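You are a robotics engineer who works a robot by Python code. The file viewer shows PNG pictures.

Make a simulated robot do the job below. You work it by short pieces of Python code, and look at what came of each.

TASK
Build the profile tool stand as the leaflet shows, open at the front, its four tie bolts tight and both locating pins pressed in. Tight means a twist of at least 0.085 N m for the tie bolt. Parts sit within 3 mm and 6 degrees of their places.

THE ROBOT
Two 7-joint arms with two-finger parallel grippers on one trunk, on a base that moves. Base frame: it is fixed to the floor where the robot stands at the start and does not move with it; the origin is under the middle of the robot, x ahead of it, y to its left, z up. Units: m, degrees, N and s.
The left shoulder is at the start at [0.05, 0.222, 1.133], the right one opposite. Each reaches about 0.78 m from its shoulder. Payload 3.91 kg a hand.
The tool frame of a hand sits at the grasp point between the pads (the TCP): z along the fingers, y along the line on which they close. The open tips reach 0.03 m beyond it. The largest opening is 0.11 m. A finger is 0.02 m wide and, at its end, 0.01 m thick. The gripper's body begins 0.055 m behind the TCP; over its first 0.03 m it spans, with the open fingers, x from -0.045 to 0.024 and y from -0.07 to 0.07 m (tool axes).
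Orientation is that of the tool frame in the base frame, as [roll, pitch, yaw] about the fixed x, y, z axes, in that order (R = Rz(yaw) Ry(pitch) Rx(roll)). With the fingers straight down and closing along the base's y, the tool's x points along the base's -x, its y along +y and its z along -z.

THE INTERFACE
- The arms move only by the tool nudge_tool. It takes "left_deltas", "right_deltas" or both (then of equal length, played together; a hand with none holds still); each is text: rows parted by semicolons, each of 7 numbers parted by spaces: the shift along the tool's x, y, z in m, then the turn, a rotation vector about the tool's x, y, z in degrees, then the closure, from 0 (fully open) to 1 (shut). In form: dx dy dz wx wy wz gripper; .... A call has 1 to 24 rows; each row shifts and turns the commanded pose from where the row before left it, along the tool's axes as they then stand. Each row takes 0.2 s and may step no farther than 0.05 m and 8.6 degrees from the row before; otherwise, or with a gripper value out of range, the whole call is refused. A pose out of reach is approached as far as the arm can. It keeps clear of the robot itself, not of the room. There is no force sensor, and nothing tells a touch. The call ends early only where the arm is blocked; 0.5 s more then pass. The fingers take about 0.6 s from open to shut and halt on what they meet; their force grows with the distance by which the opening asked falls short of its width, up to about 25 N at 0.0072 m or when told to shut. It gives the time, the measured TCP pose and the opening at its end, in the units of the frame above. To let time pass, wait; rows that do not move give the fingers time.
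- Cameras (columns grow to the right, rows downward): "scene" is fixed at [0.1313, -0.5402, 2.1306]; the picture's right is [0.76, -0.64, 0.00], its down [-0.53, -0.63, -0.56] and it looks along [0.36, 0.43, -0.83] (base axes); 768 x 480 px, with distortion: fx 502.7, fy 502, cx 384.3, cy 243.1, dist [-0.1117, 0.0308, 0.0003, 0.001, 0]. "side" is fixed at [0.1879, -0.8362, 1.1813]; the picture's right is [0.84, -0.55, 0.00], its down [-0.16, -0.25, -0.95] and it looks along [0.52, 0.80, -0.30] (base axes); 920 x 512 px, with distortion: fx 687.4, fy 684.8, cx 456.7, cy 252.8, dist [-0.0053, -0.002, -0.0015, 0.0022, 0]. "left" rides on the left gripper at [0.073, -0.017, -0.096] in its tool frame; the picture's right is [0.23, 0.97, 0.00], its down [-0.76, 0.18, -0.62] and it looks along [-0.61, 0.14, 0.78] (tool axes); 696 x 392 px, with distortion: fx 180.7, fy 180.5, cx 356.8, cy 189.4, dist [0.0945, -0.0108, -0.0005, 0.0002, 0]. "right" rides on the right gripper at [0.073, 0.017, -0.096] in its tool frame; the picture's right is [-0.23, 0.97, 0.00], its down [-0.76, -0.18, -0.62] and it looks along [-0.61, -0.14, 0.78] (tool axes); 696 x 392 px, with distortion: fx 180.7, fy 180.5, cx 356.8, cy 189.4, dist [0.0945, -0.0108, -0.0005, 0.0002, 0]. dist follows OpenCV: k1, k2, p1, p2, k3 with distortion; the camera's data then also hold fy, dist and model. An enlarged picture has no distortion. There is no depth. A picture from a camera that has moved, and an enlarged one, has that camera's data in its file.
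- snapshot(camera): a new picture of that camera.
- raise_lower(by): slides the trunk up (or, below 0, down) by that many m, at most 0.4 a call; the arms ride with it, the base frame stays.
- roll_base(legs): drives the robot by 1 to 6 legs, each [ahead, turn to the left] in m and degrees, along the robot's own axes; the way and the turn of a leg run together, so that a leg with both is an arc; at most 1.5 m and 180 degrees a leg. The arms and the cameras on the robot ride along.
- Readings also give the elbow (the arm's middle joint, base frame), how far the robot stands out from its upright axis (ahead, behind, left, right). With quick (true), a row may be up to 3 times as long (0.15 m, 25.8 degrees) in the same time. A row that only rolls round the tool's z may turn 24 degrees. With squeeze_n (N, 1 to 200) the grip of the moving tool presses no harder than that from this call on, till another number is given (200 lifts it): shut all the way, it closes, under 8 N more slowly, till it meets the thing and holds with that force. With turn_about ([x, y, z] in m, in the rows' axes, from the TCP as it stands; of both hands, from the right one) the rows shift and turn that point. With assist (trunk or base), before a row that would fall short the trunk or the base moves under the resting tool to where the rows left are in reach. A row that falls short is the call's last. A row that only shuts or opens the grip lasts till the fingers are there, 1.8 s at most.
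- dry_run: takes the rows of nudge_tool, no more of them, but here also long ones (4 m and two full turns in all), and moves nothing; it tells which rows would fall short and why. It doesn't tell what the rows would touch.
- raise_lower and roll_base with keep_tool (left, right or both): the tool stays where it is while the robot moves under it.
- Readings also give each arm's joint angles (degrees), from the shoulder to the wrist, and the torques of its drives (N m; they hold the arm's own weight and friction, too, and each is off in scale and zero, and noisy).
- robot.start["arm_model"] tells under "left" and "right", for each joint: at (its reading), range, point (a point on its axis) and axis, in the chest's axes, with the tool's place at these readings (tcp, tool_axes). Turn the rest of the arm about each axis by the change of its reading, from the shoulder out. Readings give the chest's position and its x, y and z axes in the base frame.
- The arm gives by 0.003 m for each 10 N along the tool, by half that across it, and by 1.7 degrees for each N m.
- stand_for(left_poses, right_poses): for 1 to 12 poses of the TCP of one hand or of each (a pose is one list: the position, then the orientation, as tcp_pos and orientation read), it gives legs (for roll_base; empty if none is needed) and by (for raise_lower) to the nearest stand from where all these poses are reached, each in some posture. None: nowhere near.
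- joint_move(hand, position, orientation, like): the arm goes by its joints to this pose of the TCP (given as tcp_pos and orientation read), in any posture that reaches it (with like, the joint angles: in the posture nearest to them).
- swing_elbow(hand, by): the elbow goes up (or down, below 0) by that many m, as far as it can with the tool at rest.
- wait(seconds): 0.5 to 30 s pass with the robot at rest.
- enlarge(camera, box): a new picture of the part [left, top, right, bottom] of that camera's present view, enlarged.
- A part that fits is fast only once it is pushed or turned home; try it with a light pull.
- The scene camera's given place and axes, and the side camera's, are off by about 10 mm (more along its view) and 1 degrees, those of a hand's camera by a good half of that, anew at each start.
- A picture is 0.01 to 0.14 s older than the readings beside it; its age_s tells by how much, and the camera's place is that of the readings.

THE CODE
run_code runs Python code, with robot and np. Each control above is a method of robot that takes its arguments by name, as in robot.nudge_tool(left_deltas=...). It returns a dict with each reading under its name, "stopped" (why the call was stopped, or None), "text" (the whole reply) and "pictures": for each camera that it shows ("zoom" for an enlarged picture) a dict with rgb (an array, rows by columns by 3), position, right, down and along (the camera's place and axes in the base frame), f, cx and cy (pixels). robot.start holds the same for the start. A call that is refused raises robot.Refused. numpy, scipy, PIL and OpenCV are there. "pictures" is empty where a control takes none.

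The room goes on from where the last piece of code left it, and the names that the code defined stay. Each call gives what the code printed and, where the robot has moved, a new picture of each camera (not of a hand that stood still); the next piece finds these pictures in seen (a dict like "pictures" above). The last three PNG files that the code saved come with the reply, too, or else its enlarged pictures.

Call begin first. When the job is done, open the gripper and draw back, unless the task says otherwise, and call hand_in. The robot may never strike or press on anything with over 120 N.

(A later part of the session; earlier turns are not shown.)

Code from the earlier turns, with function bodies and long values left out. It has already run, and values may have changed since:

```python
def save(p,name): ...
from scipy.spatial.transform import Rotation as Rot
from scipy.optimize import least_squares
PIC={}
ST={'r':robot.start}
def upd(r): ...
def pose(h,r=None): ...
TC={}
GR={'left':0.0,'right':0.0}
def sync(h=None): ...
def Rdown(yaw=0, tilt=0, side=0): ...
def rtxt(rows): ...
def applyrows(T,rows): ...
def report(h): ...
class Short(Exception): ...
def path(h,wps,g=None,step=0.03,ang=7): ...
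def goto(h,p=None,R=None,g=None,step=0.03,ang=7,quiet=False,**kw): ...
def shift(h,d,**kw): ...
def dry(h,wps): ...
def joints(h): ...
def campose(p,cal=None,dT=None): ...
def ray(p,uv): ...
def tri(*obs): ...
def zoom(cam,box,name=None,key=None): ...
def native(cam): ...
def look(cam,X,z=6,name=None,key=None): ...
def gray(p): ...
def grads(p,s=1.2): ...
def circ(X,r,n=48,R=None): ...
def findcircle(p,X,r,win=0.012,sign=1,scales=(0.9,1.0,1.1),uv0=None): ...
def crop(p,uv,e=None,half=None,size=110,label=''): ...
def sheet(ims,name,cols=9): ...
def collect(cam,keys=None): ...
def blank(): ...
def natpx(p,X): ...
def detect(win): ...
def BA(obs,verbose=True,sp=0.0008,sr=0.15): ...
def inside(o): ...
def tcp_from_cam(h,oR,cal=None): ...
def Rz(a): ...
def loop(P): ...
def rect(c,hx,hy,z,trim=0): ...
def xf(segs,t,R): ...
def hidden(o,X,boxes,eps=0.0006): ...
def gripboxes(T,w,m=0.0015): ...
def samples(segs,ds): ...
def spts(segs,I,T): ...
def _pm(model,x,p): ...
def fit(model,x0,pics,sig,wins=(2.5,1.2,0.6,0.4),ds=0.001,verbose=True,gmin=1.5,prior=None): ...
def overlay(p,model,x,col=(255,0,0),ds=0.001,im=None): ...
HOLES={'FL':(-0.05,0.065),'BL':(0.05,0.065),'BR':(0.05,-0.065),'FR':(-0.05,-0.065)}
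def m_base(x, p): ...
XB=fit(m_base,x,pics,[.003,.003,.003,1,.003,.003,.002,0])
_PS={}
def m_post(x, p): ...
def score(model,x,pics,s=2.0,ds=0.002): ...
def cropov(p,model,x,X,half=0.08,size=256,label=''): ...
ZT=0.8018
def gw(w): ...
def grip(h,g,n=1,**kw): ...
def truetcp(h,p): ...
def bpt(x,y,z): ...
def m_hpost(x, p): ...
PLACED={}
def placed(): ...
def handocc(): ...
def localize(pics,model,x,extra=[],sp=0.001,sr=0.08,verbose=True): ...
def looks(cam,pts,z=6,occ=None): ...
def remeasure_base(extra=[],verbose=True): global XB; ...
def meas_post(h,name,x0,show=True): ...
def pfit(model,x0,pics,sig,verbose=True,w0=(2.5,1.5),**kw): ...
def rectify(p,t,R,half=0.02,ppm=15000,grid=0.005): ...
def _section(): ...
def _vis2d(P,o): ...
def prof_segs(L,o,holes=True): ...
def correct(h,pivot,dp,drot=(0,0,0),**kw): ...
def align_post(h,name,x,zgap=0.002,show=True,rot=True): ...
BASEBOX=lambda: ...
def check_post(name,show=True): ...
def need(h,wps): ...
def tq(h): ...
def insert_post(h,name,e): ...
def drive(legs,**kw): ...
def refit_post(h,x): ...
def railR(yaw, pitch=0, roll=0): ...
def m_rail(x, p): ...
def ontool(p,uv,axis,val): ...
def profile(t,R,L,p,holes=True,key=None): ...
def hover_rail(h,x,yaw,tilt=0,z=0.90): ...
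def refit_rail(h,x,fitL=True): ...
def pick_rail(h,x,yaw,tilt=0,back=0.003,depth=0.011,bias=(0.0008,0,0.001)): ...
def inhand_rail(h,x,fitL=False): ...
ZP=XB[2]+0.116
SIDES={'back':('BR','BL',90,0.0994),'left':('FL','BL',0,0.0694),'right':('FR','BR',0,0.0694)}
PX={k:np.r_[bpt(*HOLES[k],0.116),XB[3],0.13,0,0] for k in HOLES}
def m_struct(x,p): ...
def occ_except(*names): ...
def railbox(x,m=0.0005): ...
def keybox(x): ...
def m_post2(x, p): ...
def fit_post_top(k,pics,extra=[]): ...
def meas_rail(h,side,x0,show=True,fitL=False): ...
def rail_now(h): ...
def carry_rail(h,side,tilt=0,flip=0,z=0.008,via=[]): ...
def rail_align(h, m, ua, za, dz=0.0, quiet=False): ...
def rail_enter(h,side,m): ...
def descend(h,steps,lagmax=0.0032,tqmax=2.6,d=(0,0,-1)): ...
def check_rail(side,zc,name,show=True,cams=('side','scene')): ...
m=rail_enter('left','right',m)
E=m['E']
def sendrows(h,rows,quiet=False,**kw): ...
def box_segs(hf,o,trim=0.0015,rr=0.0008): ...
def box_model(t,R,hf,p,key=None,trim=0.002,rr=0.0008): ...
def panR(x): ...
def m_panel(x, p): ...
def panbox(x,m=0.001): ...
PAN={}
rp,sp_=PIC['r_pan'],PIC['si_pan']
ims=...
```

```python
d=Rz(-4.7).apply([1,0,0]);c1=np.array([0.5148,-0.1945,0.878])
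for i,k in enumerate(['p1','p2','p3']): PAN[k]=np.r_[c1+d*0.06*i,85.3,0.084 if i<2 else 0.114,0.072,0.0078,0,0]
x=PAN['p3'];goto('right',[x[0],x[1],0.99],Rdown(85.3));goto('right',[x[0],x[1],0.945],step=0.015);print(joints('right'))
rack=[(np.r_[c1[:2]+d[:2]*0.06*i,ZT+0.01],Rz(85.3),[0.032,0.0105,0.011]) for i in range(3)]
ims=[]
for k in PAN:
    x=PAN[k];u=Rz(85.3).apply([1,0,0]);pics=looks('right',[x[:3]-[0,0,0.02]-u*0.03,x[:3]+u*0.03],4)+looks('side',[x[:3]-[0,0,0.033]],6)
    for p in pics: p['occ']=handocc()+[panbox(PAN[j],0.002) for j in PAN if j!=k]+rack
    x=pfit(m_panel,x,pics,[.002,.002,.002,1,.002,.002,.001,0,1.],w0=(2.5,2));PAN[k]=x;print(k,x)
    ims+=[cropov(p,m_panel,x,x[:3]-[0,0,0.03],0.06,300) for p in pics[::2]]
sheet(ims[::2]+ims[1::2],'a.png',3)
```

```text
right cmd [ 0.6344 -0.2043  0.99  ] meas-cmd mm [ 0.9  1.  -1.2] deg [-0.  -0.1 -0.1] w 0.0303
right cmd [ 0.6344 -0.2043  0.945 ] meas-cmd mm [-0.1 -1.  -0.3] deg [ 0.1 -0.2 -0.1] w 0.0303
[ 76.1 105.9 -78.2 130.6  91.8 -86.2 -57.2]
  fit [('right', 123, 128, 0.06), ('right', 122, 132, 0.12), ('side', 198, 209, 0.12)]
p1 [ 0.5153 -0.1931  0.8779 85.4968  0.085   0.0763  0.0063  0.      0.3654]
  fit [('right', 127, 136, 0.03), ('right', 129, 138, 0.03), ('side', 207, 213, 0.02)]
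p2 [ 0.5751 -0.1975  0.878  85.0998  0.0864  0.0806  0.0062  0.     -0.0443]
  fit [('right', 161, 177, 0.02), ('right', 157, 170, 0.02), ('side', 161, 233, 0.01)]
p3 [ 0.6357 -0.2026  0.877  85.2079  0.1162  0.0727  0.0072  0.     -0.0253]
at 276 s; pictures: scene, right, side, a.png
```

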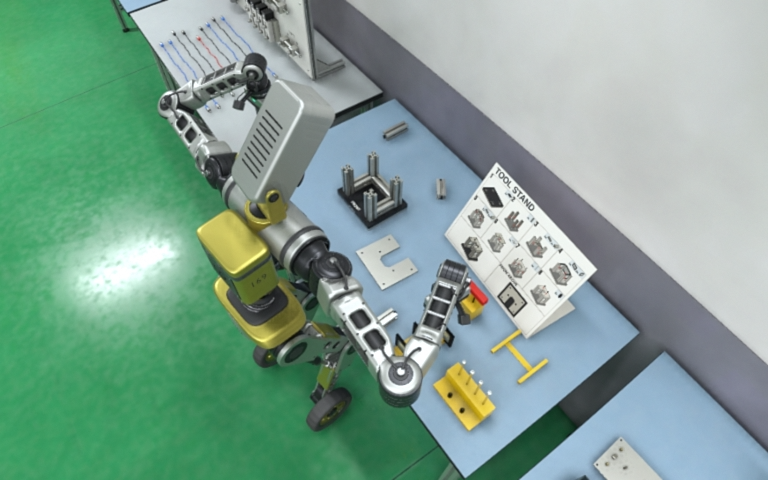

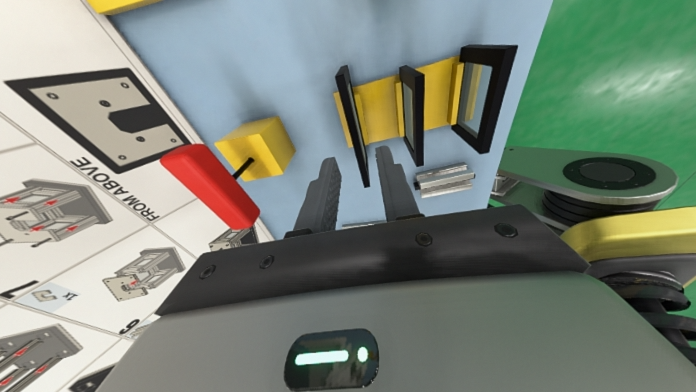

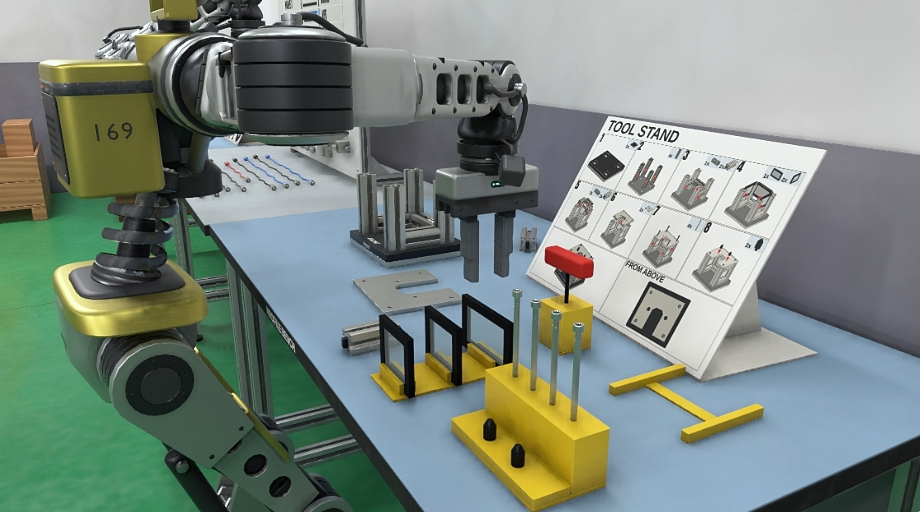

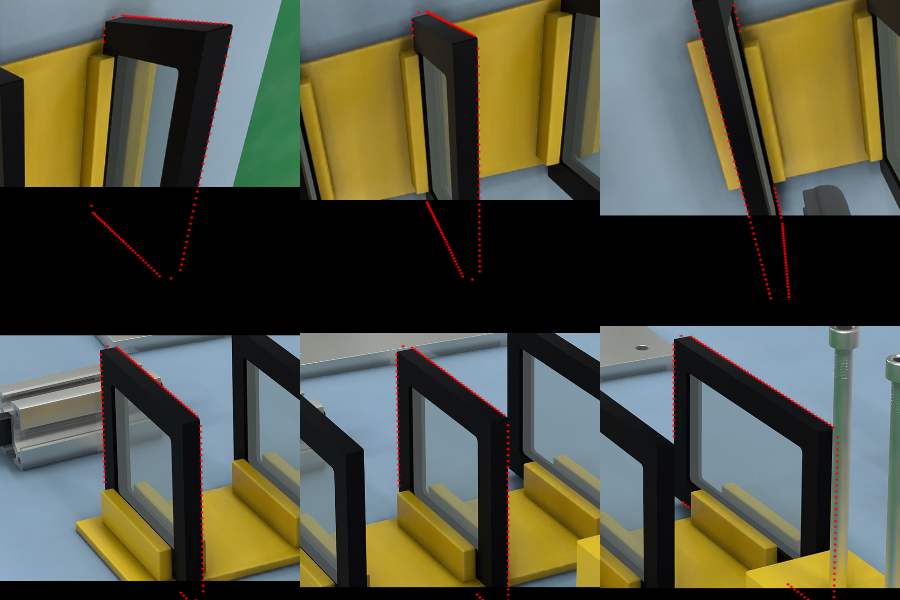

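```python
def pick_panel(x,bias=(0,0,0)):
    R=Rdown(x[3])
    goto('right',np.r_[x[:2],0.93]+bias,R,g=gw(0.028),step=0.02);goto('right',np.r_[x[:2],0.885]+bias,step=0.01)
    t0=tq('right');grip('right',gw(0.012));grip('right',1.0);print(tq('right')-t0)
    shift('right',[0,0,0.024],step=0.004);shift('right',[0,0,0.075],step=0.015)
    x2=np.array(x);x2[:3]=TC['right'][0]+[0,0,-0.0072];x2[7:]=0;return x2
xp=pick_panel(PAN['p3'],np.array([-0.0003,0,0]))
u=Rz(xp[3]).apply([1,0,0]);xp[4:7]=[0.114,0.072,0.0075]
pics=looks('right',[xp[:3]-u*0.055-[0,0,0.01],xp[:3]-u*0.055-[0,0,0.06],xp[:3]+u*0.05],5)+looks('side',[xp[:3]-[0,0,0.035]],5)+looks('scene',[xp[:3]-[0,0,0.035]],6)
x=pfit(m_panel,xp,pics,[.002,.002,.002,1,.002,.002,.001,1,1.],w0=(3,2));print(x,fit.sd*1000)
for i,n in [(3,'a.png'),(0,'b.png'),(4,'c.png')]: _PS.clear();save(overlay(pics[i],m_panel,x,ds=0.003),n)
```

```text
right cmd [ 0.6354 -0.2026  0.93  ] meas-cmd mm [0.  0.5 0.8] deg [-0.1 -0.2 -0.1] w 0.0285
right cmd [ 0.6354 -0.2026  0.885 ] meas-cmd mm [-1.3  0.6 -0.7] deg [-0.1 -0.1 -0.1] w 0.0285
right width 0.0124
right width 0.0065
[ 0.12  0.05 -0.01  0.22  0.06 -0.05  0.02]
right cmd [ 0.6354 -0.2026  0.909 ] meas-cmd mm [-0.2 -0.5  0. ] deg [-0.1 -0.1 -0.1] w 0.0065
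right cmd [ 0.6354 -0.2026  0.984 ] meas-cmd mm [ 0.6  0.1 -0.1] deg [-0.1 -0.1 -0.1] w 0.0065
  fit [('right', 141, 141, 0.03), ('right', 120, 120, 0.02), ('side', 238, 308, 0.01), ('scene', 49, 195, 0.94)]
[ 0.6342 -0.2046  0.9765 85.3734  0.1136  0.072   0.0077 -0.1894 -0.4197] [  0.2176   0.3175   0.1032 163.8132   0.6567   0.0957   0.1774 115.8389 148.4674]
at 283 s; pictures: scene, right, side, a.png, b.png, c.png
```

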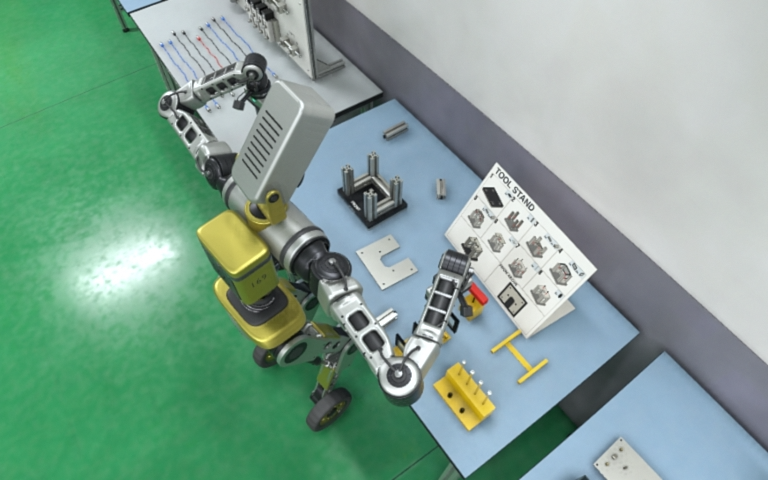

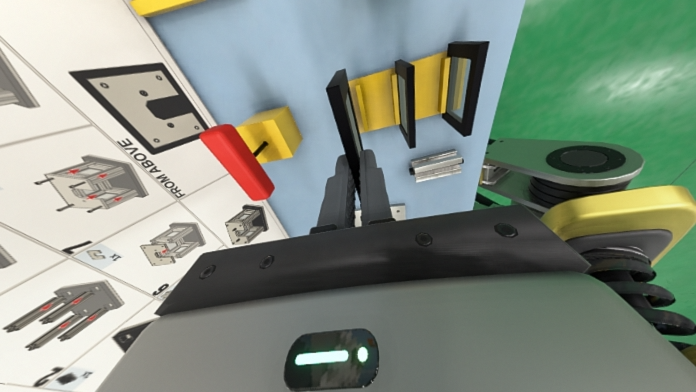

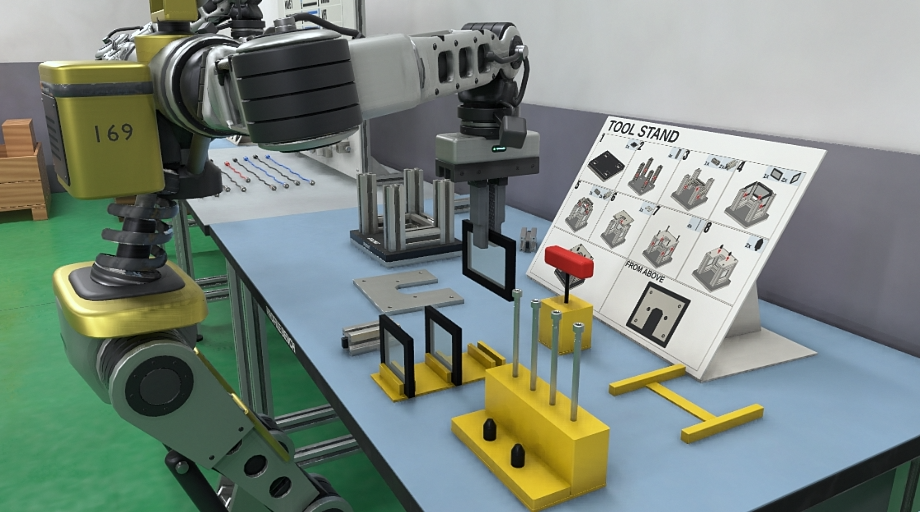

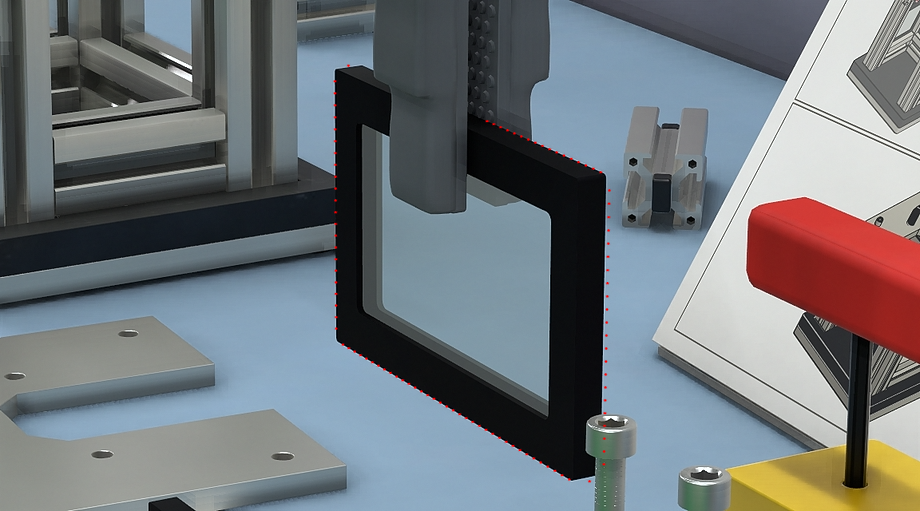

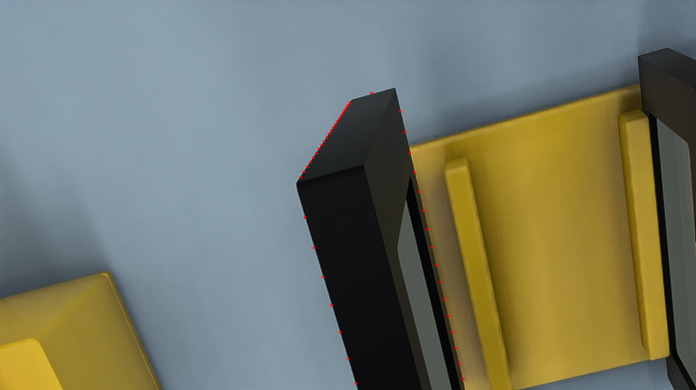

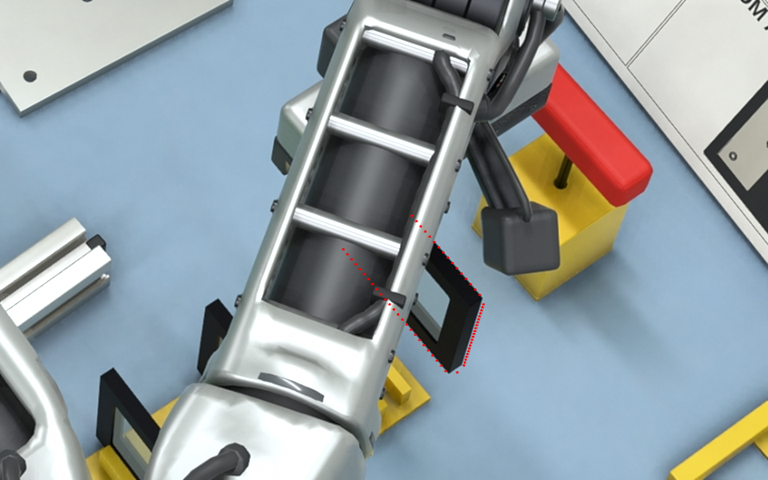

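```python
PW={'back':0.1125,'left':0.0825,'right':0.0825}
def ms_struct(x,p):
    s,bx=m_struct(x,p);o=campose(p)[0];key=(id(p),'vis')
    if key not in _PS:
        mid=s.mean(1);own=np.argmin([np.linalg.norm(mid[:,:2]-PX[k][:2],axis=1) for k in HOLES],0);ok=np.ones(len(s),bool)
        for i,k in enumerate(HOLES): ok&=~(hidden(o,mid,[PLACED[k]])&((own!=i)|(mid[:,2]<XB[2]+0.001)))
        _PS[key]=ok
    return s[_PS[key]],bx
def armocc(h):
    r=ST['r'];t,R=pose(h);w=t-R.apply([0,0,0.19]);e=np.array(r[h+'_elbow']);out=[(t-R.apply([0,0,0.15]),R,[0.04,0.04,0.07]),(t+R.apply([0.075,0.017 if h=='right' else -0.017,-0.118]),R,[0.033,0.022,0.02])]
    A=np.array(r['chest axes']);s=np.array(r['chest position'])+A@np.array([0.05,0.222 if h=='left' else -0.222,0]) if A[1,0]*r['robot x, y, heading'][2]>=0 else np.array(r['chest position'])+A.T@np.array([0.05,0.222 if h=='left' else -0.222,0])
    for a,b in((w,e),(e,s)):
        d=b-a;L=np.linalg.norm(d);Q=Rot.align_vectors([d/L],[[0,0,1]])[0];out.append(((a+b)/2,Q,[0.045,0.045,L/2+0.04]))
    return out
def fixocc(): return armocc('left')+armocc('right')
def tie_hand(h,pts,ex,z=4):
    hp=looks(h,pts,z)
    for p in hp: p['occ']=handocc()+[v for k,v in PLACED.items() if k not in HOLES]
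    d=localize(hp,ms_struct,None,ex,verbose=False);return hp,d
def meas_panel(h,side,x0,show=True,obs=None,fitW=False):
    a,b,ya,L=SIDES[side];ex=[panbox(x0,0.002)]
    A,B=bpt(*HOLES[a],0.116),bpt(*HOLES[b],0.116);M=(A+B)/2;u=(B-A)/np.linalg.norm(B-A);W=x0[4]
    pts=[A+u*0.01,B,x0[:3]-u*W/2,x0[:3]-[0,0,0.06]]+[bpt(*HOLES[k],0.116) for k in HOLES if k not in(a,b)]+[bpt(0,0,0)]
    hp,d=tie_hand(h,pts,ex)
    fp=looks('side',[M+[0,0,0.03]],5)+looks('scene',[M+[0,0,0.02]]);fp[1]['sg']=2
    op=[]
    if obs: op=tie_hand(obs,[A,B,x0[:3],bpt(0,0,0.05)],ex)[0][:3]
    pics=fp+hp[:4]+op
    def setocc(names,ex):
        for p in pics: p['occ']=occ_except(*names)+ex+(fixocc() if p['cam'] in('side','scene') else [])
    P={}
    for k in(a,b):
        setocc([k],ex);P[k]=pfit(m_post2,np.r_[bpt(*HOLES[k],0.116),XB[3],bpt(*HOLES[k],0)[:2]],pics,[.0015,.0015,0.0002,0.7,.0004,.0004],verbose=False,w0=(2,1.2))
    setocc([],[])
    x=pfit(m_panel,x0,pics,[.002,.002,.002,1,0.001*fitW,0,0,1,1],w0=(3,2,1.2))
    u=(P[b][:3]-P[a][:3]);u[2]=0;gap=np.linalg.norm(u)-0.03;u/=np.linalg.norm(u);v=np.array([-u[1],u[0],0]);Mm=(P[a][:3]+P[b][:3])/2;Mm[2]=ZP
    R=panR(x);ax=R.apply([1,0,0]);ax*=np.sign(ax@u);up=R.apply([0,0,1])
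    ends=[x[:3]+s*ax*x[4]/2-up*x[5]-(Mm+s*u*x[4]/2) for s in(-1,1)];E=np.array([[e@u,e@v,e[2]] for e in ends])*1000
    print('  dT',np.round(d[3:]*1000,1),'gap %.2f W %.2f'%(gap*1000,x[4]*1000),'end a (u,v,z)',np.round(E[0],2),'end b',np.round(E[1],2),'pitch %.2f roll %.2f'%(x[7],x[8]))
    if show:
        def both(_,p):
            s=[m_panel(x,p)[0]]
            for k in(a,b): _PS.clear();s.append(m_post2(P[k],p)[0])
            return np.concatenate(s),[]
        ims=[cropov(fp[0],both,None,A+u*0.015+[0,0,0.008],0.025,240),cropov(fp[0],both,None,B-u*0.015+[0,0,0.008],0.025,240),cropov(op[1] if op else fp[1],both,None,B-u*0.01,0.03 if op else 0.05,240),cropov(hp[0],both,None,A+u*0.008,0.02,240),cropov(hp[1],both,None,B-u*0.01,0.03,240)]
        sheet(ims,'a.png',5)
    return dict(x=x,u=u,v=v,M=Mm,gap=gap,E=E,P=P,up=up,pics=pics)
def carry_panel(side,z=0.006):
    a,b,ya,L=SIDES[side];M=(bpt(*HOLES[a],0.116)+bpt(*HOLES[b],0.116))/2;R=Rdown(XB[3]+ya);P=M+[0,0,z+0.072+0.0073]
    wps=[(np.r_[TC['right'][0][:2],1.03],None),([0.70,0.0,1.05],R),(P+[0,0,0.02],R),(P,R)]
    need('right',wps+[(P-[0,0,0.105],R)]);sendrows('right',path('right',wps[:-1],step=0.02,ang=6),quiet=True);goto('right',P,R,step=0.008);print(joints('right'))
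    return np.r_[M+[0,0,z+0.072],XB[3]+ya,PW[side],0.072,0.0076,0,0]
x0=carry_panel('back');m=meas_panel('right','back',x0,fitW=True)
```

```text
right cmd [0.842  0.2852 1.029 ] meas-cmd mm [ 1.6 -1.9 -1. ] deg [-0.1 -0.2  0. ] w 0.0065
[ 97.9  -5.6 -84.5  55.5  93.7 -98.2 -20.9]
  fit [('side', 279, 304, 0.08), ('scene', 50, 56, 0.13), ('right', 133, 136, 0.01), ('right', 19, 23, 0.01), ('right', 154, 163, 0.02), ('right', 75, 82, 0.02)]
  dT [ 1.2  2.3 -0.7] gap 98.52 W 113.39 end a (u,v,z) [ 1.61 -1.41  4.77] end b [ 1.61 -1.89  4.8 ] pitch -0.02 roll -0.13
at 291 s; pictures: scene, right, side, a.png
```

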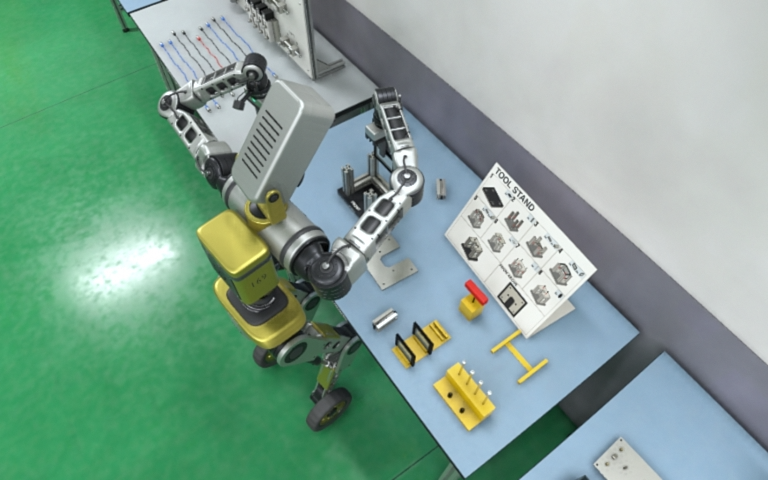

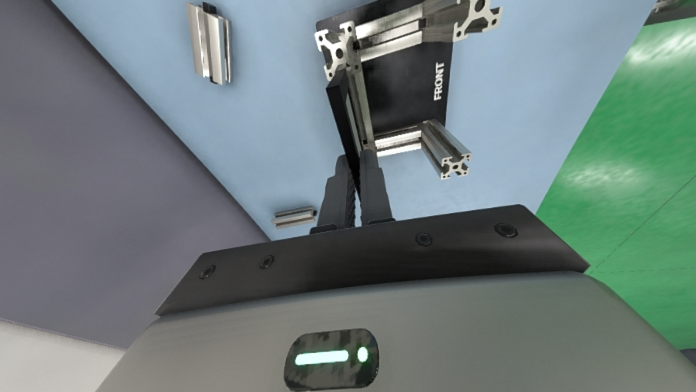

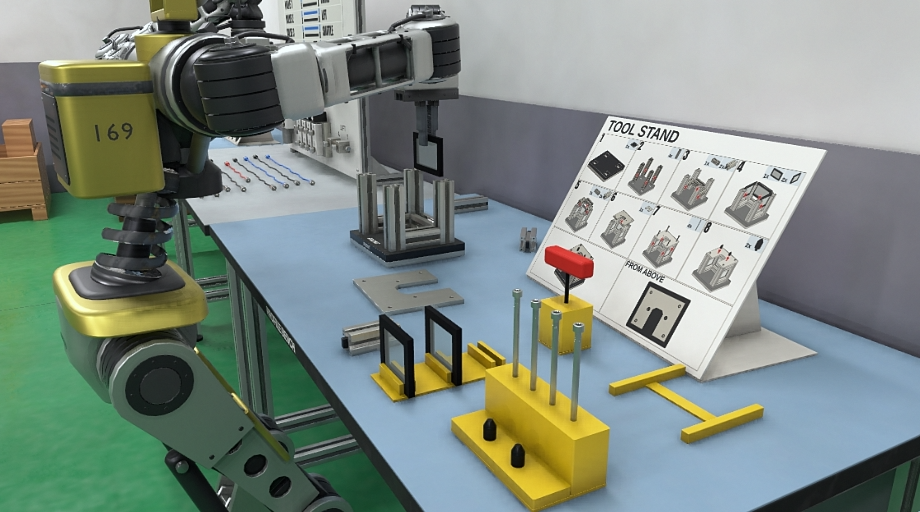

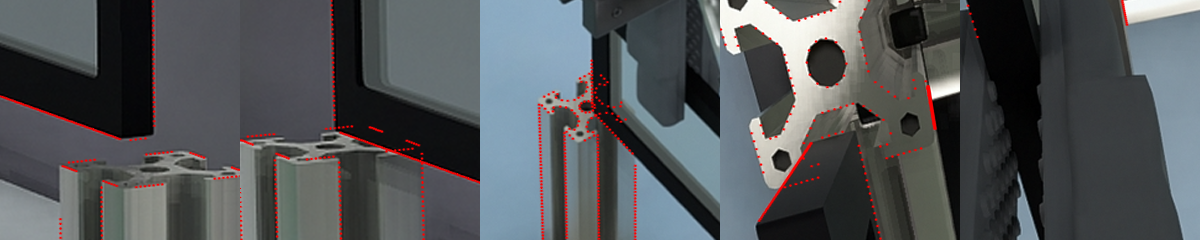

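```python
def pan_align(h,m,za,w=1.0):
    x=m['x'];u,v=m['u'],m['v'];E=m['E']/1000;W=x[4];e=E.mean(0)
    C=m['M']+u*e[0]+v*e[1]+[0,0,e[2]];T=m['M']+[0,0,za]
    dyaw=-np.degrees((E[1,1]-E[0,1])/W);dpit=np.degrees(-(E[1,2]-E[0,2])/W);droll=np.degrees(m['up']@v)
    wv=np.array([0,0,dyaw*(abs(dyaw)>0.2)])-v*dpit*(abs(dpit)>0.5)+u*droll*(abs(droll)>0.4)
    correct(h,C,T-C,wv,step=0.003,ang=1.5)
    x0=np.array(x);x0[:3]=T+[0,0,0.072];x0[3]=np.degrees(np.arctan2(u[1],u[0]));x0[7:]=0;return x0
need('left',[([0.77,0.48,1.0],Rdown(-20,25))]);goto('left',[0.77,0.48,1.0],Rdown(-20,25),g=1.0);print(joints('left'))
x0=pan_align('right',m,0.0025)
m=meas_panel('right','back',x0,obs='left',fitW=True)
```

```text
left cmd [0.77 0.48 1.  ] meas-cmd mm [ 0.9 -2.3  1.7] deg [-0.1  0.2  0.1] w 0.0001
[ 125.3   70.4 -121.9  121.9  -90.9   63.2 -151.8]
right cmd [0.8402 0.2837 1.0267] meas-cmd mm [ 0.2 -0.3 -1.3] deg [-0.1 -0.2 -0.2] w 0.0065
  fit [('side', 155, 302, 0.27), ('scene', 55, 64, 0.08), ('right', 122, 138, 0.05), ('right', 23, 24, 0.1), ('right', 147, 164, 0.07), ('right', 86, 87, 0.05), ('left', 217, 218, 0.08), ('left', 153, 154, 0.07), ('left', 92, 92, 0.06)]
  dT [ 1.9  1.2 -0.1] gap 100.27 W 113.55 end a (u,v,z) [-1.5   0.24  2.11] end b [-1.5   0.56  1.18] pitch 0.47 roll -0.17
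at 293 s; pictures: scene, left, side, a.png
```

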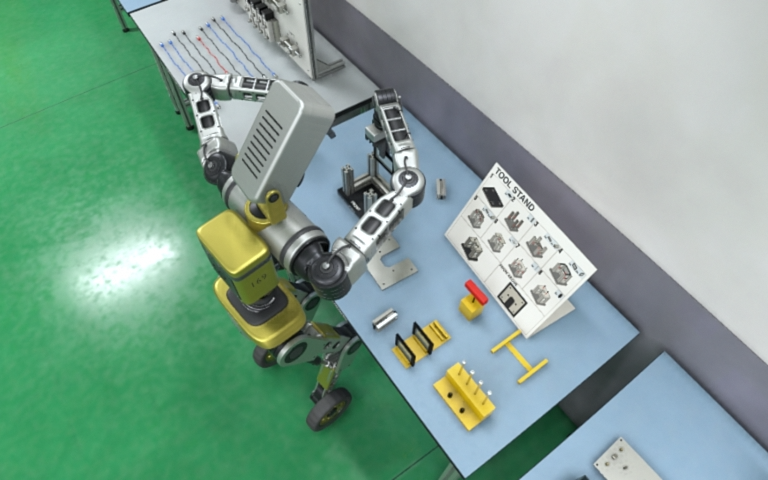

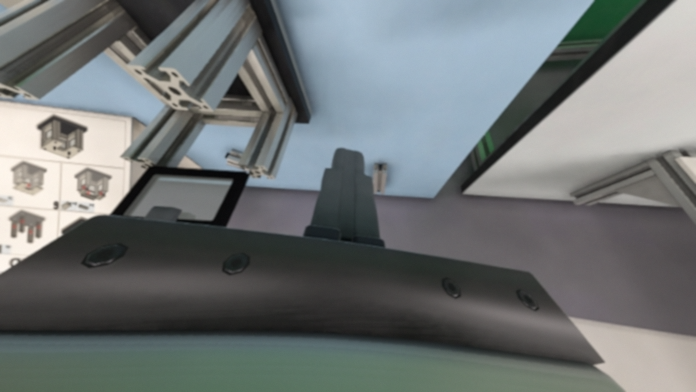

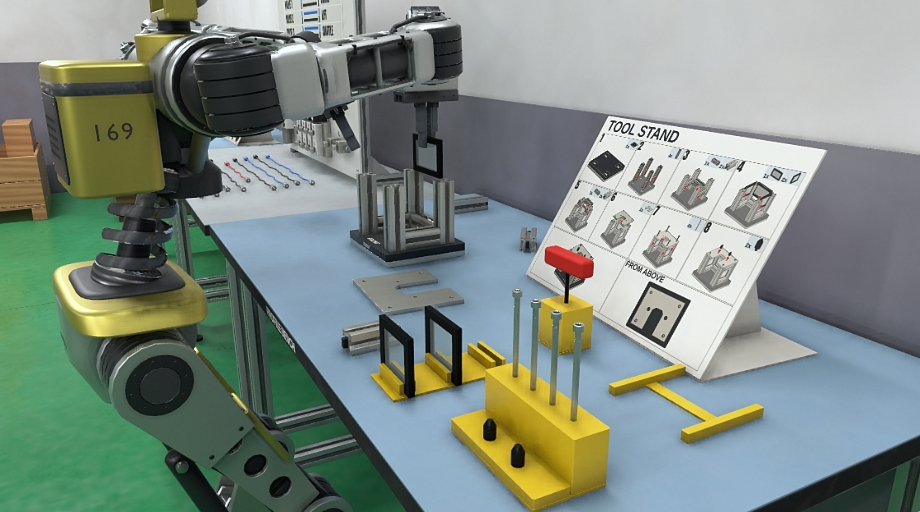

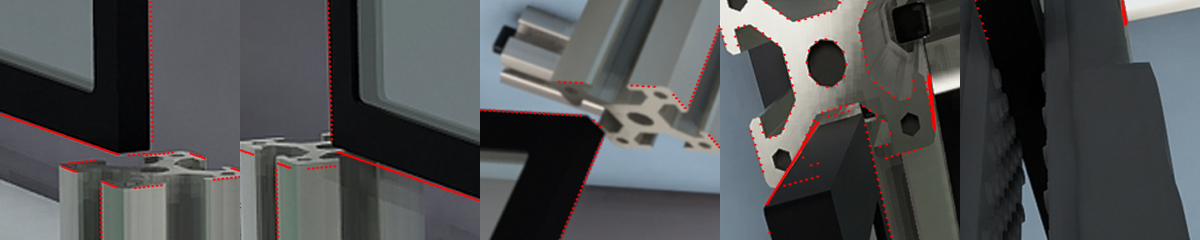

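```python
shift('right',m['u']*0.0011-m['v']*0.00035,step=0.001)
ok=descend('right',[0.002,0.002,0.003])
x0=np.array(m['x']);x0[:3]=m['M']+[0,0,0.072-0.005];x0[7:]=0
m=meas_panel('right','back',x0,obs='left')
```

```text
right cmd [0.8407 0.2848 1.0267] meas-cmd mm [ 2.2 -0.4 -0.3] deg [-0.1 -0.1 -0.2] w 0.0065
 down 2:-1.2/1.4 4:-0.8/0.7 7:0.7/0.5
  fit [('side', 211, 277, 0.21), ('scene', 35, 57, 0.27), ('right', 122, 124, 0.08), ('right', 20, 21, 0.09), ('right', 146, 148, 0.08), ('right', 89, 90, 0.09), ('left', 188, 200, 0.08), ('left', 141, 146, 0.09), ('left', 110, 110, 0.1)]
  dT [ 0.7  2.  -0.6] gap 100.36 W 113.55 end a (u,v,z) [-0.34  0.4  -4.25] end b [-0.34  0.69 -4.65] pitch 0.20 roll -0.10
at 297 s; pictures: scene, right, side, a.png
```

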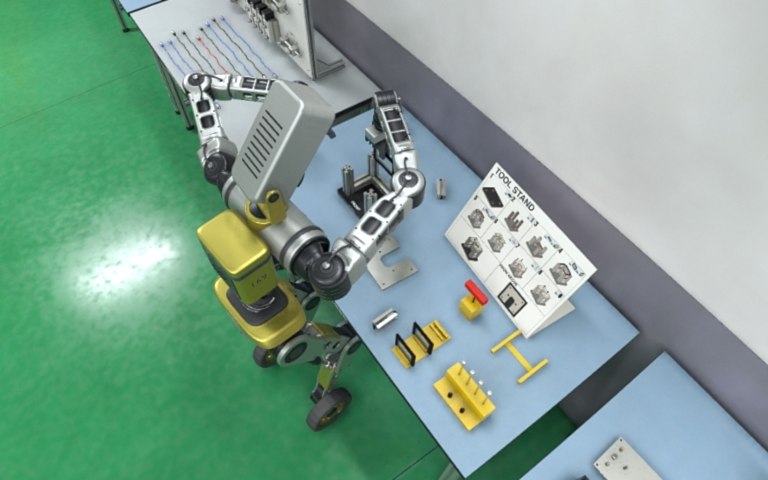

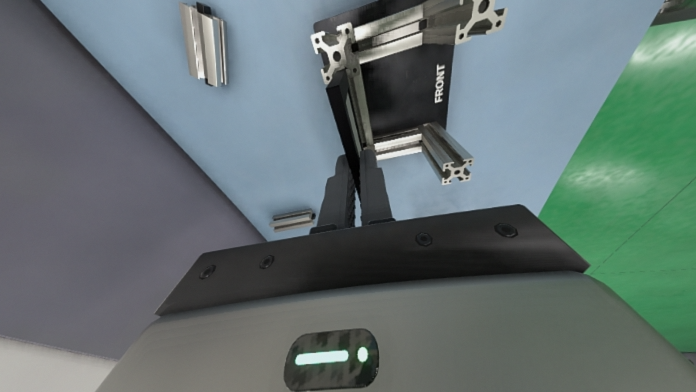

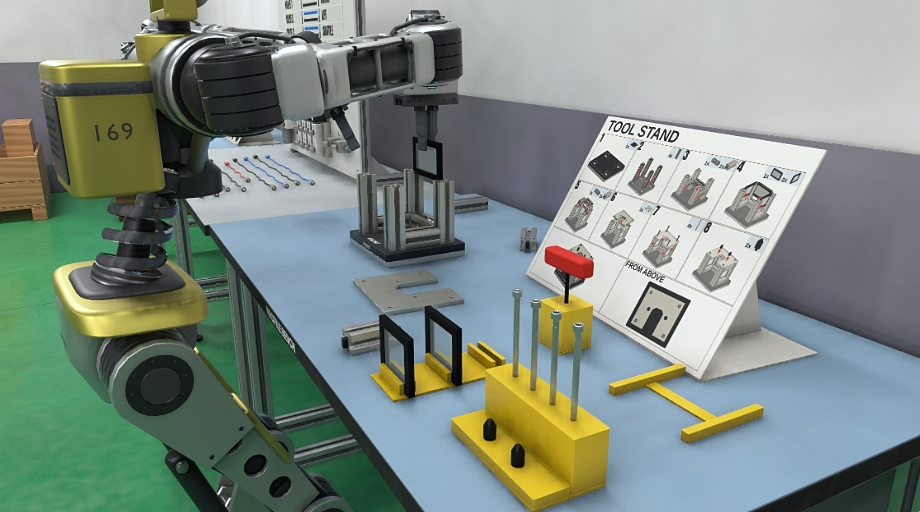

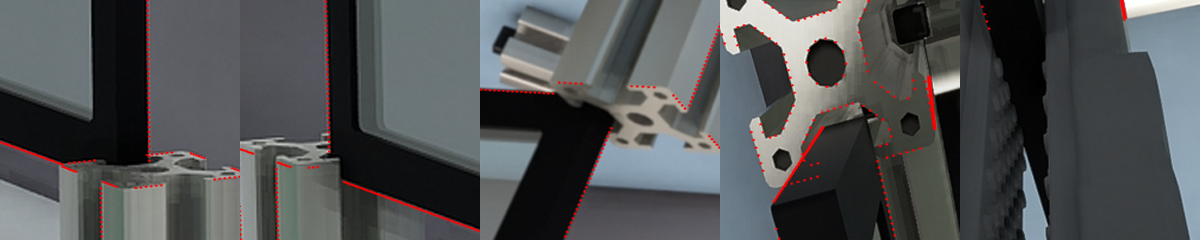

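```python
def check_panel(side,name,cams=('side','scene'),show=True,dz=0):
    a,b,ya,L=SIDES[side];c=(bpt(*HOLES[a],0.0213+0.072)+bpt(*HOLES[b],0.0213+0.072))/2;x0=np.r_[c+[0,0,dz],XB[3]+ya,PW[side],0.072,0.0076,0,0];PLACED.pop(name,None)
    pics=sum([looks(k,[c-[0,0,0.02]],5) for k in cams],[])
    for p in pics:
        if p['cam'] in('side','scene'): p['occ']=p['occ']+fixocc()
    def mp(x,p):
        s,bx=m_panel(x,p);R=panR(x);hw=x[4]/2-0.0115;o=R.inv().apply(campose(p)[0]-x[:3])
        return s,bx
    x=pfit(mp,x0,pics,[.0005,.0005,.005,0.3,0,0,0,2,0],w0=(5,3,1.5));print(' panel',name,np.round((x[:3]-c)*1000,2),np.round(x[7],2))
    if show: sheet([cropov(p,m_panel,x,c-[0,0,0.02],half=0.07,size=330) for p in pics],'a.png',len(pics))
    x0[2]=c[2];PLACED[name]=panbox(x0,0.0005);return x
PW={'back':0.1135,'left':0.0835,'right':0.0835}
shift('right',-m['v']*0.0004,step=0.001)
ok=descend('right',[0.006]*2+[0.0095]*7+[0.002]*5+[0.0015]*3)
print(TC['right'][0])
x=check_panel('back','pb',('side','left'))
```

```text
right cmd [0.8411 0.2847 1.0197] meas-cmd mm [ 1.1 -0.  -0.7] deg [-0.1 -0.1 -0.2] w 0.0065
 BLOCKED 6:-0.8/0.3 12:0.8/0.2 22:0.1/0.5 31:-0.2/0.9 40:0.0/0.3 50:-0.6/0.2 60:0.1/0.5 69:-0.3/0.2 78:0.8/0.6 80:-1.6/0.3 82:-0.2/0.2 84:-0.4/0.2 87:-0.2/0.5 89:1.1/0.4 90:0.1/1.6 92:1.6/2.8 [-2.6599 -0.3821 -0.7715 -0.1556 -0.016  -0.0456 -0.0007]
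[0.8411 0.2847 0.9282]
  fit [('side', 75, 107, 0.04), ('left', 36, 56, 0.04)]
 panel pb [-12.41  -7.11   5.78] 0.01
at 309 s; pictures: scene, right, side, a.png
```

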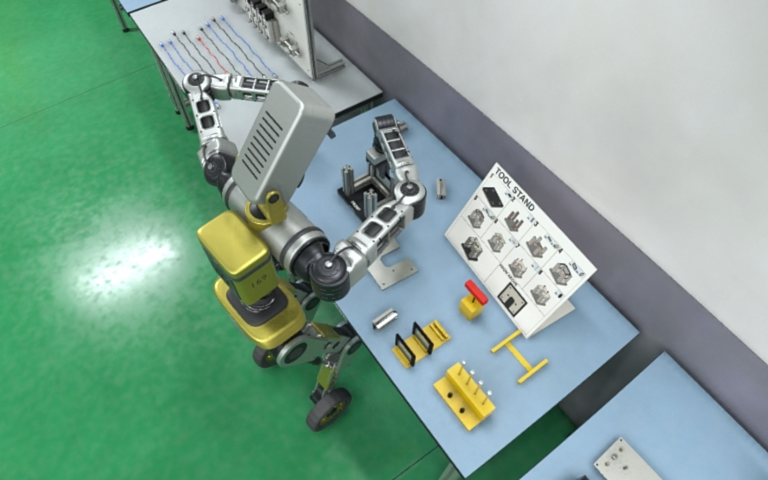

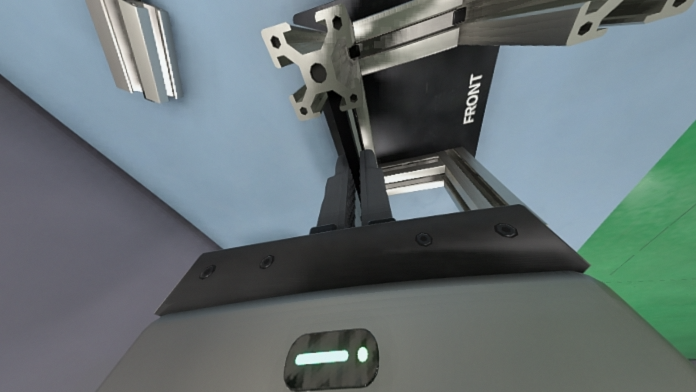

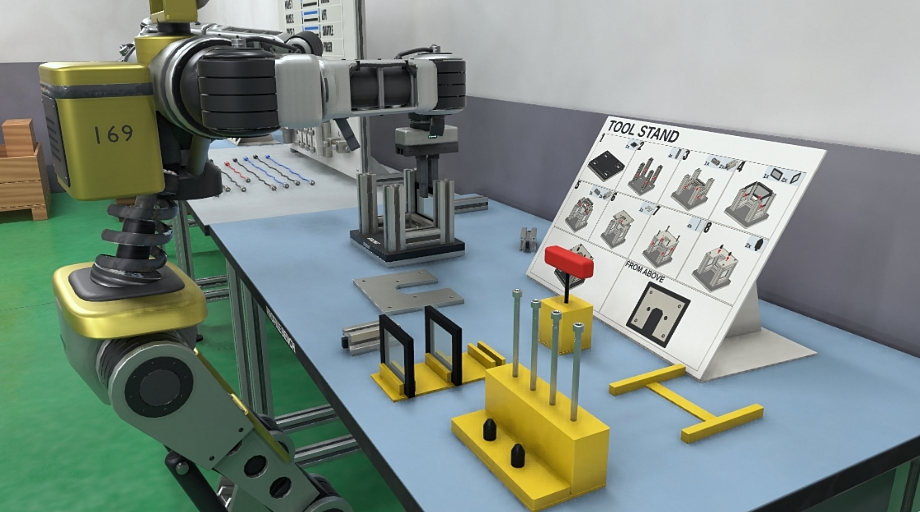

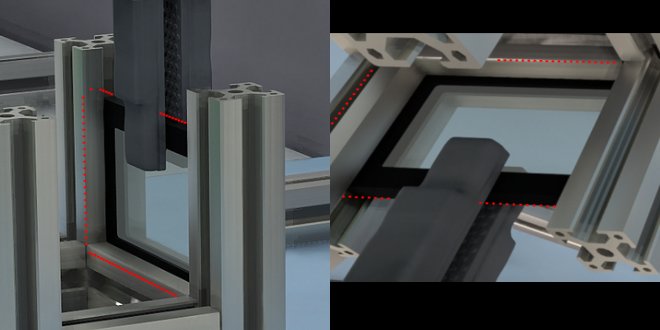

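```python
def check_panel(side,name,cams=('side','scene'),show=True,dz=0):
    a,b,ya,L=SIDES[side];c=(bpt(*HOLES[a],0.022+0.072)+bpt(*HOLES[b],0.022+0.072))/2;x0=np.r_[c+[0,0,dz],XB[3]+ya,PW[side],0.072,0.0076,0,0];PLACED.pop(name,None)
    pics=sum([looks(k,[c-[0,0,0.02]],5) for k in cams],[])
    for p in pics:
        if p['cam'] in('side','scene'): p['occ']=p['occ']+fixocc()
    x=pfit(m_panel,x0,pics,[0,0,.005,0,0,0,0,2,0],w0=(3,1.5));print(' panel',name,np.round((x[:3]-c)*1000,2),np.round(x[7],2))
    if show: sheet([cropov(p,m_panel,x,c-[0,0,0.02],half=0.07,size=330) for p in pics],'b.png',len(pics))
    x0[2]=c[2];PLACED[name]=panbox(x0,0.0005);return x
shift('right',[0,0,0.0015],step=0.001);grip('right',gw(0.028));shift('right',[0,0,0.09],step=0.015)
x=check_panel('back','pb',('side','left'))
sendrows('right',path('right',[([0.70,0.0,1.03],None),(np.r_[PAN['p2'][:2],0.99],Rdown(85.3))],step=0.025));print(joints('right'))
PAN['p2'][:4]=[0.5750,-0.1978,0.878,85.2]
xp=pick_panel(PAN['p2'])
x0=carry_panel('left');m=meas_panel('right','left',x0,obs='left')
```

```text
right cmd [0.8411 0.2847 0.9297] meas-cmd mm [ 2.4 -0.5 -0.9] deg [-0.  -0.2 -0.2] w 0.0065
right width 0.0284
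right cmd [0.8411 0.2847 1.0197] meas-cmd mm [ 0.9 -1.1 -2.1] deg [ 0.2 -0.1 -0.1] w 0.0284
  fit [('side', 14, 63, 0.35), ('left', 17, 83, 0.36)]
 panel pb [ 0.    0.   -1.66] -2.34
right cmd [ 0.5751 -0.1975  0.99  ] meas-cmd mm [-0.1 -0.7 -1.4] deg [-0.1  0.1 -0.2] w 0.0284
[  94.2  115.8  -76.8  139.2  101.8 -102.5  -57.7]
right cmd [ 0.575  -0.1978  0.93  ] meas-cmd mm [ 1.8 -0.9 -1.4] deg [-0.2  0.2 -0.1] w 0.0284
right cmd [ 0.575  -0.1978  0.885 ] meas-cmd mm [ 0.6 -0.4 -1.6] deg [-0.1  0.1 -0.1] w 0.0284
right width 0.0126
right width 0.0064
[ 0.61  0.4   0.    0.18  0.07 -0.09 -0.03]
right cmd [ 0.575  -0.1978  0.909 ] meas-cmd mm [ 0.5  0.3 -1.3] deg [-0.1  0.1 -0.1] w 0.0063
right cmd [ 0.575  -0.1978  0.984 ] meas-cmd mm [ 1.6  0.4 -1.8] deg [-0.1  0.1 -0.1] w 0.0063
right cmd [0.7971 0.3539 1.029 ] meas-cmd mm [ 2.5  1.6 -2.5] deg [-0.   0.  -0.2] w 0.0063
[101.7 -17.6 -86.8  48.2  98.6 -97.1  74.2]
  fit [('side', 194, 272, 0.16), ('scene', 63, 129, 0.19), ('right', 46, 131, 0.11), ('right', 51, 68, 0.09), ('right', 72, 156, 0.16), ('right', 73, 160, 0.14), ('left', 9, 69, 0.39), ('left', 14, 142, 0.33), ('left', 13, 106, 0.26)]
  dT [-0.3  1.  -1.5] gap 70.18 W 83.50 end a (u,v,z) [-1.01 -0.26  5.11] end b [-1.02 -0.1   3.42] pitch 1.16 roll -2.68
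at 333 s; pictures: scene, right, side, b.png, a.png
```

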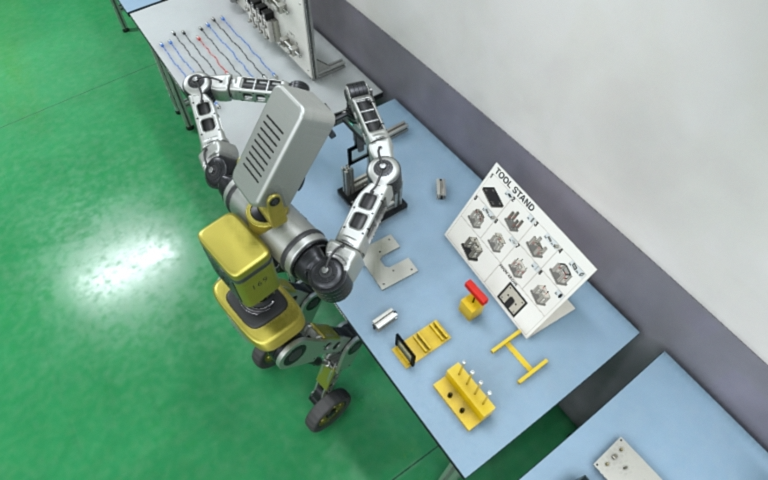

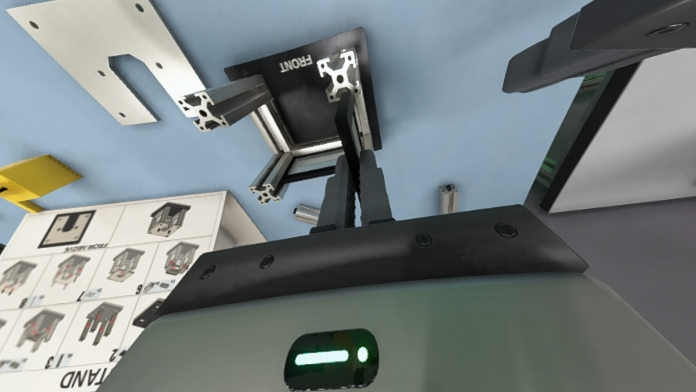

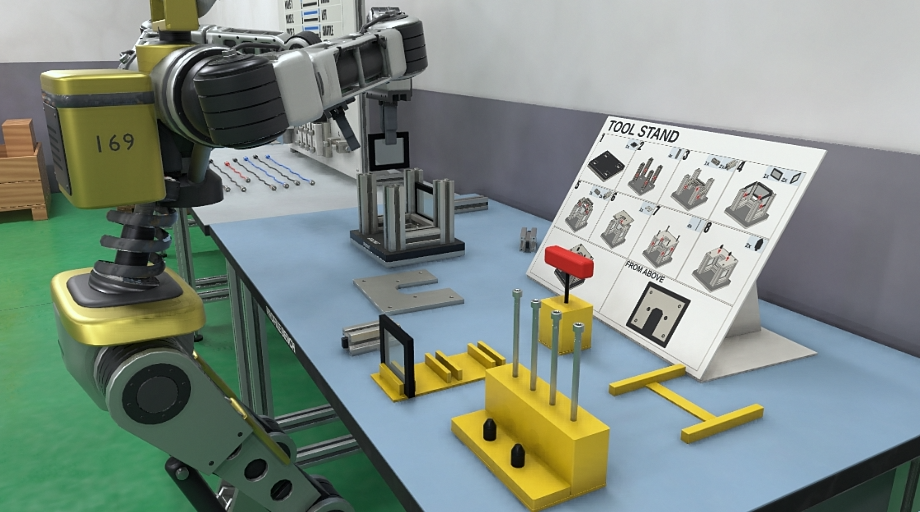

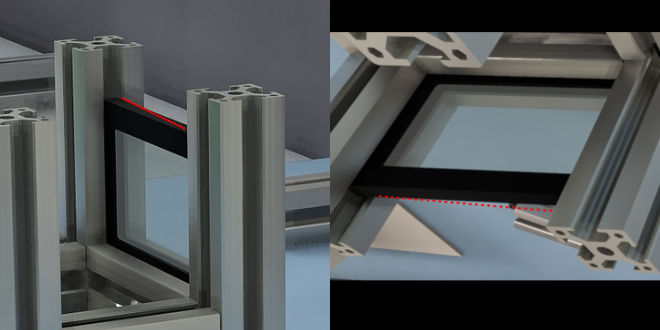

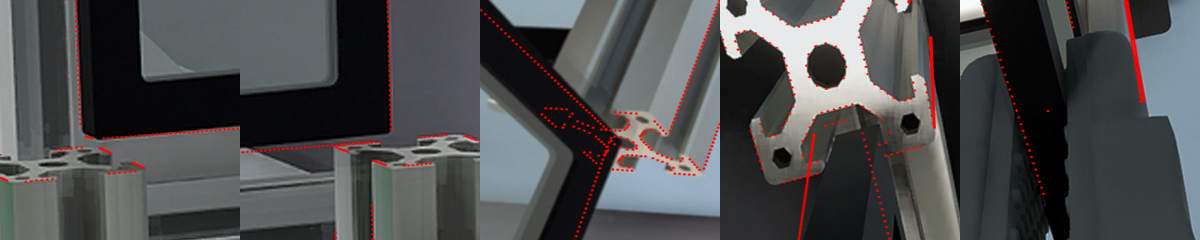

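```python
import inspect
_ls=least_squares
def least_squares(f,x0,loss=None,f_scale=1,**kw):
    if loss=='cauchy':
        n=len(x0)
        def g(y):
            r=f(y);a=r[:-n];return np.r_[np.sign(a)*f_scale*np.sqrt(np.log1p((a/f_scale)**2)),r[-n:]]
        return _ls(g,x0,**kw)
    return _ls(f,x0,loss=loss or 'linear',f_scale=f_scale,**kw)
def panel_guess(side,dT=(0.0008,0.0012,-0.0006)):
    a,b,ya,L=SIDES[side];t,R=pose('right');t=(t+TC['right'][0]+np.array([0.0015,0,-0.001]))/2+dT
    return np.r_[t+[0,0,-0.0068],XB[3]+ya,PW[side],0.072,0.0076,0,0]
x0=panel_guess('left');x0[1]+=0.001
m=meas_panel('right','left',x0,obs='left')
```

```text
fit [('side', 86, 272, 0.51), ('scene', 89, 129, 0.11), ('right', 113, 131, 0.08), ('right', 44, 53, 0.04), ('right', 133, 156, 0.07), ('right', 124, 141, 0.04), ('left', 35, 70, 0.14), ('left', 115, 135, 0.03), ('left', 63, 76, 0.02)]
  dT [-0.2  1.  -1.5] gap 70.05 W 83.50 end a (u,v,z) [0.46 2.92 3.8 ] end b [0.46 2.07 4.02] pitch -0.15 roll -0.13
at 333 s; pictures: a.png
```

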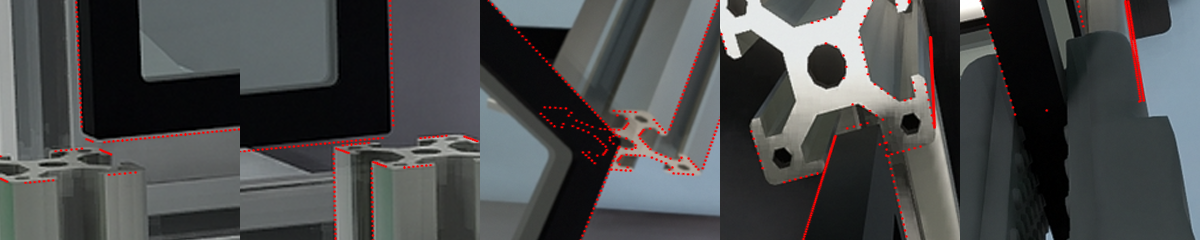

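```python
m['E'][:,1]=m['E'][:,1].mean()+np.array([0.2,-0.2])
x0=pan_align('right',m,0.002);x0[4]=0.0825;x0[2]+=0.0005
m=meas_panel('right','left',x0,obs='left',fitW=True)
```

```text
right cmd [0.7965 0.3514 1.0271] meas-cmd mm [ 2.8  1.6 -4. ] deg [-0.1  0.   0. ] w 0.0063
  fit [('side', 166, 270, 0.14), ('scene', 86, 132, 0.19), ('right', 117, 130, 0.03), ('right', 44, 48, 0.03), ('right', 137, 152, 0.03), ('right', 132, 143, 0.02), ('left', 36, 73, 0.13), ('left', 115, 131, 0.04), ('left', 74, 88, 0.02)]
  dT [-1.1  0.4 -0.1] gap 70.21 W 83.02 end a (u,v,z) [ 0.63 -0.07  1.86] end b [0.62 1.23 2.2 ] pitch -0.23 roll -0.13
at 334 s; pictures: scene, side, a.png
```

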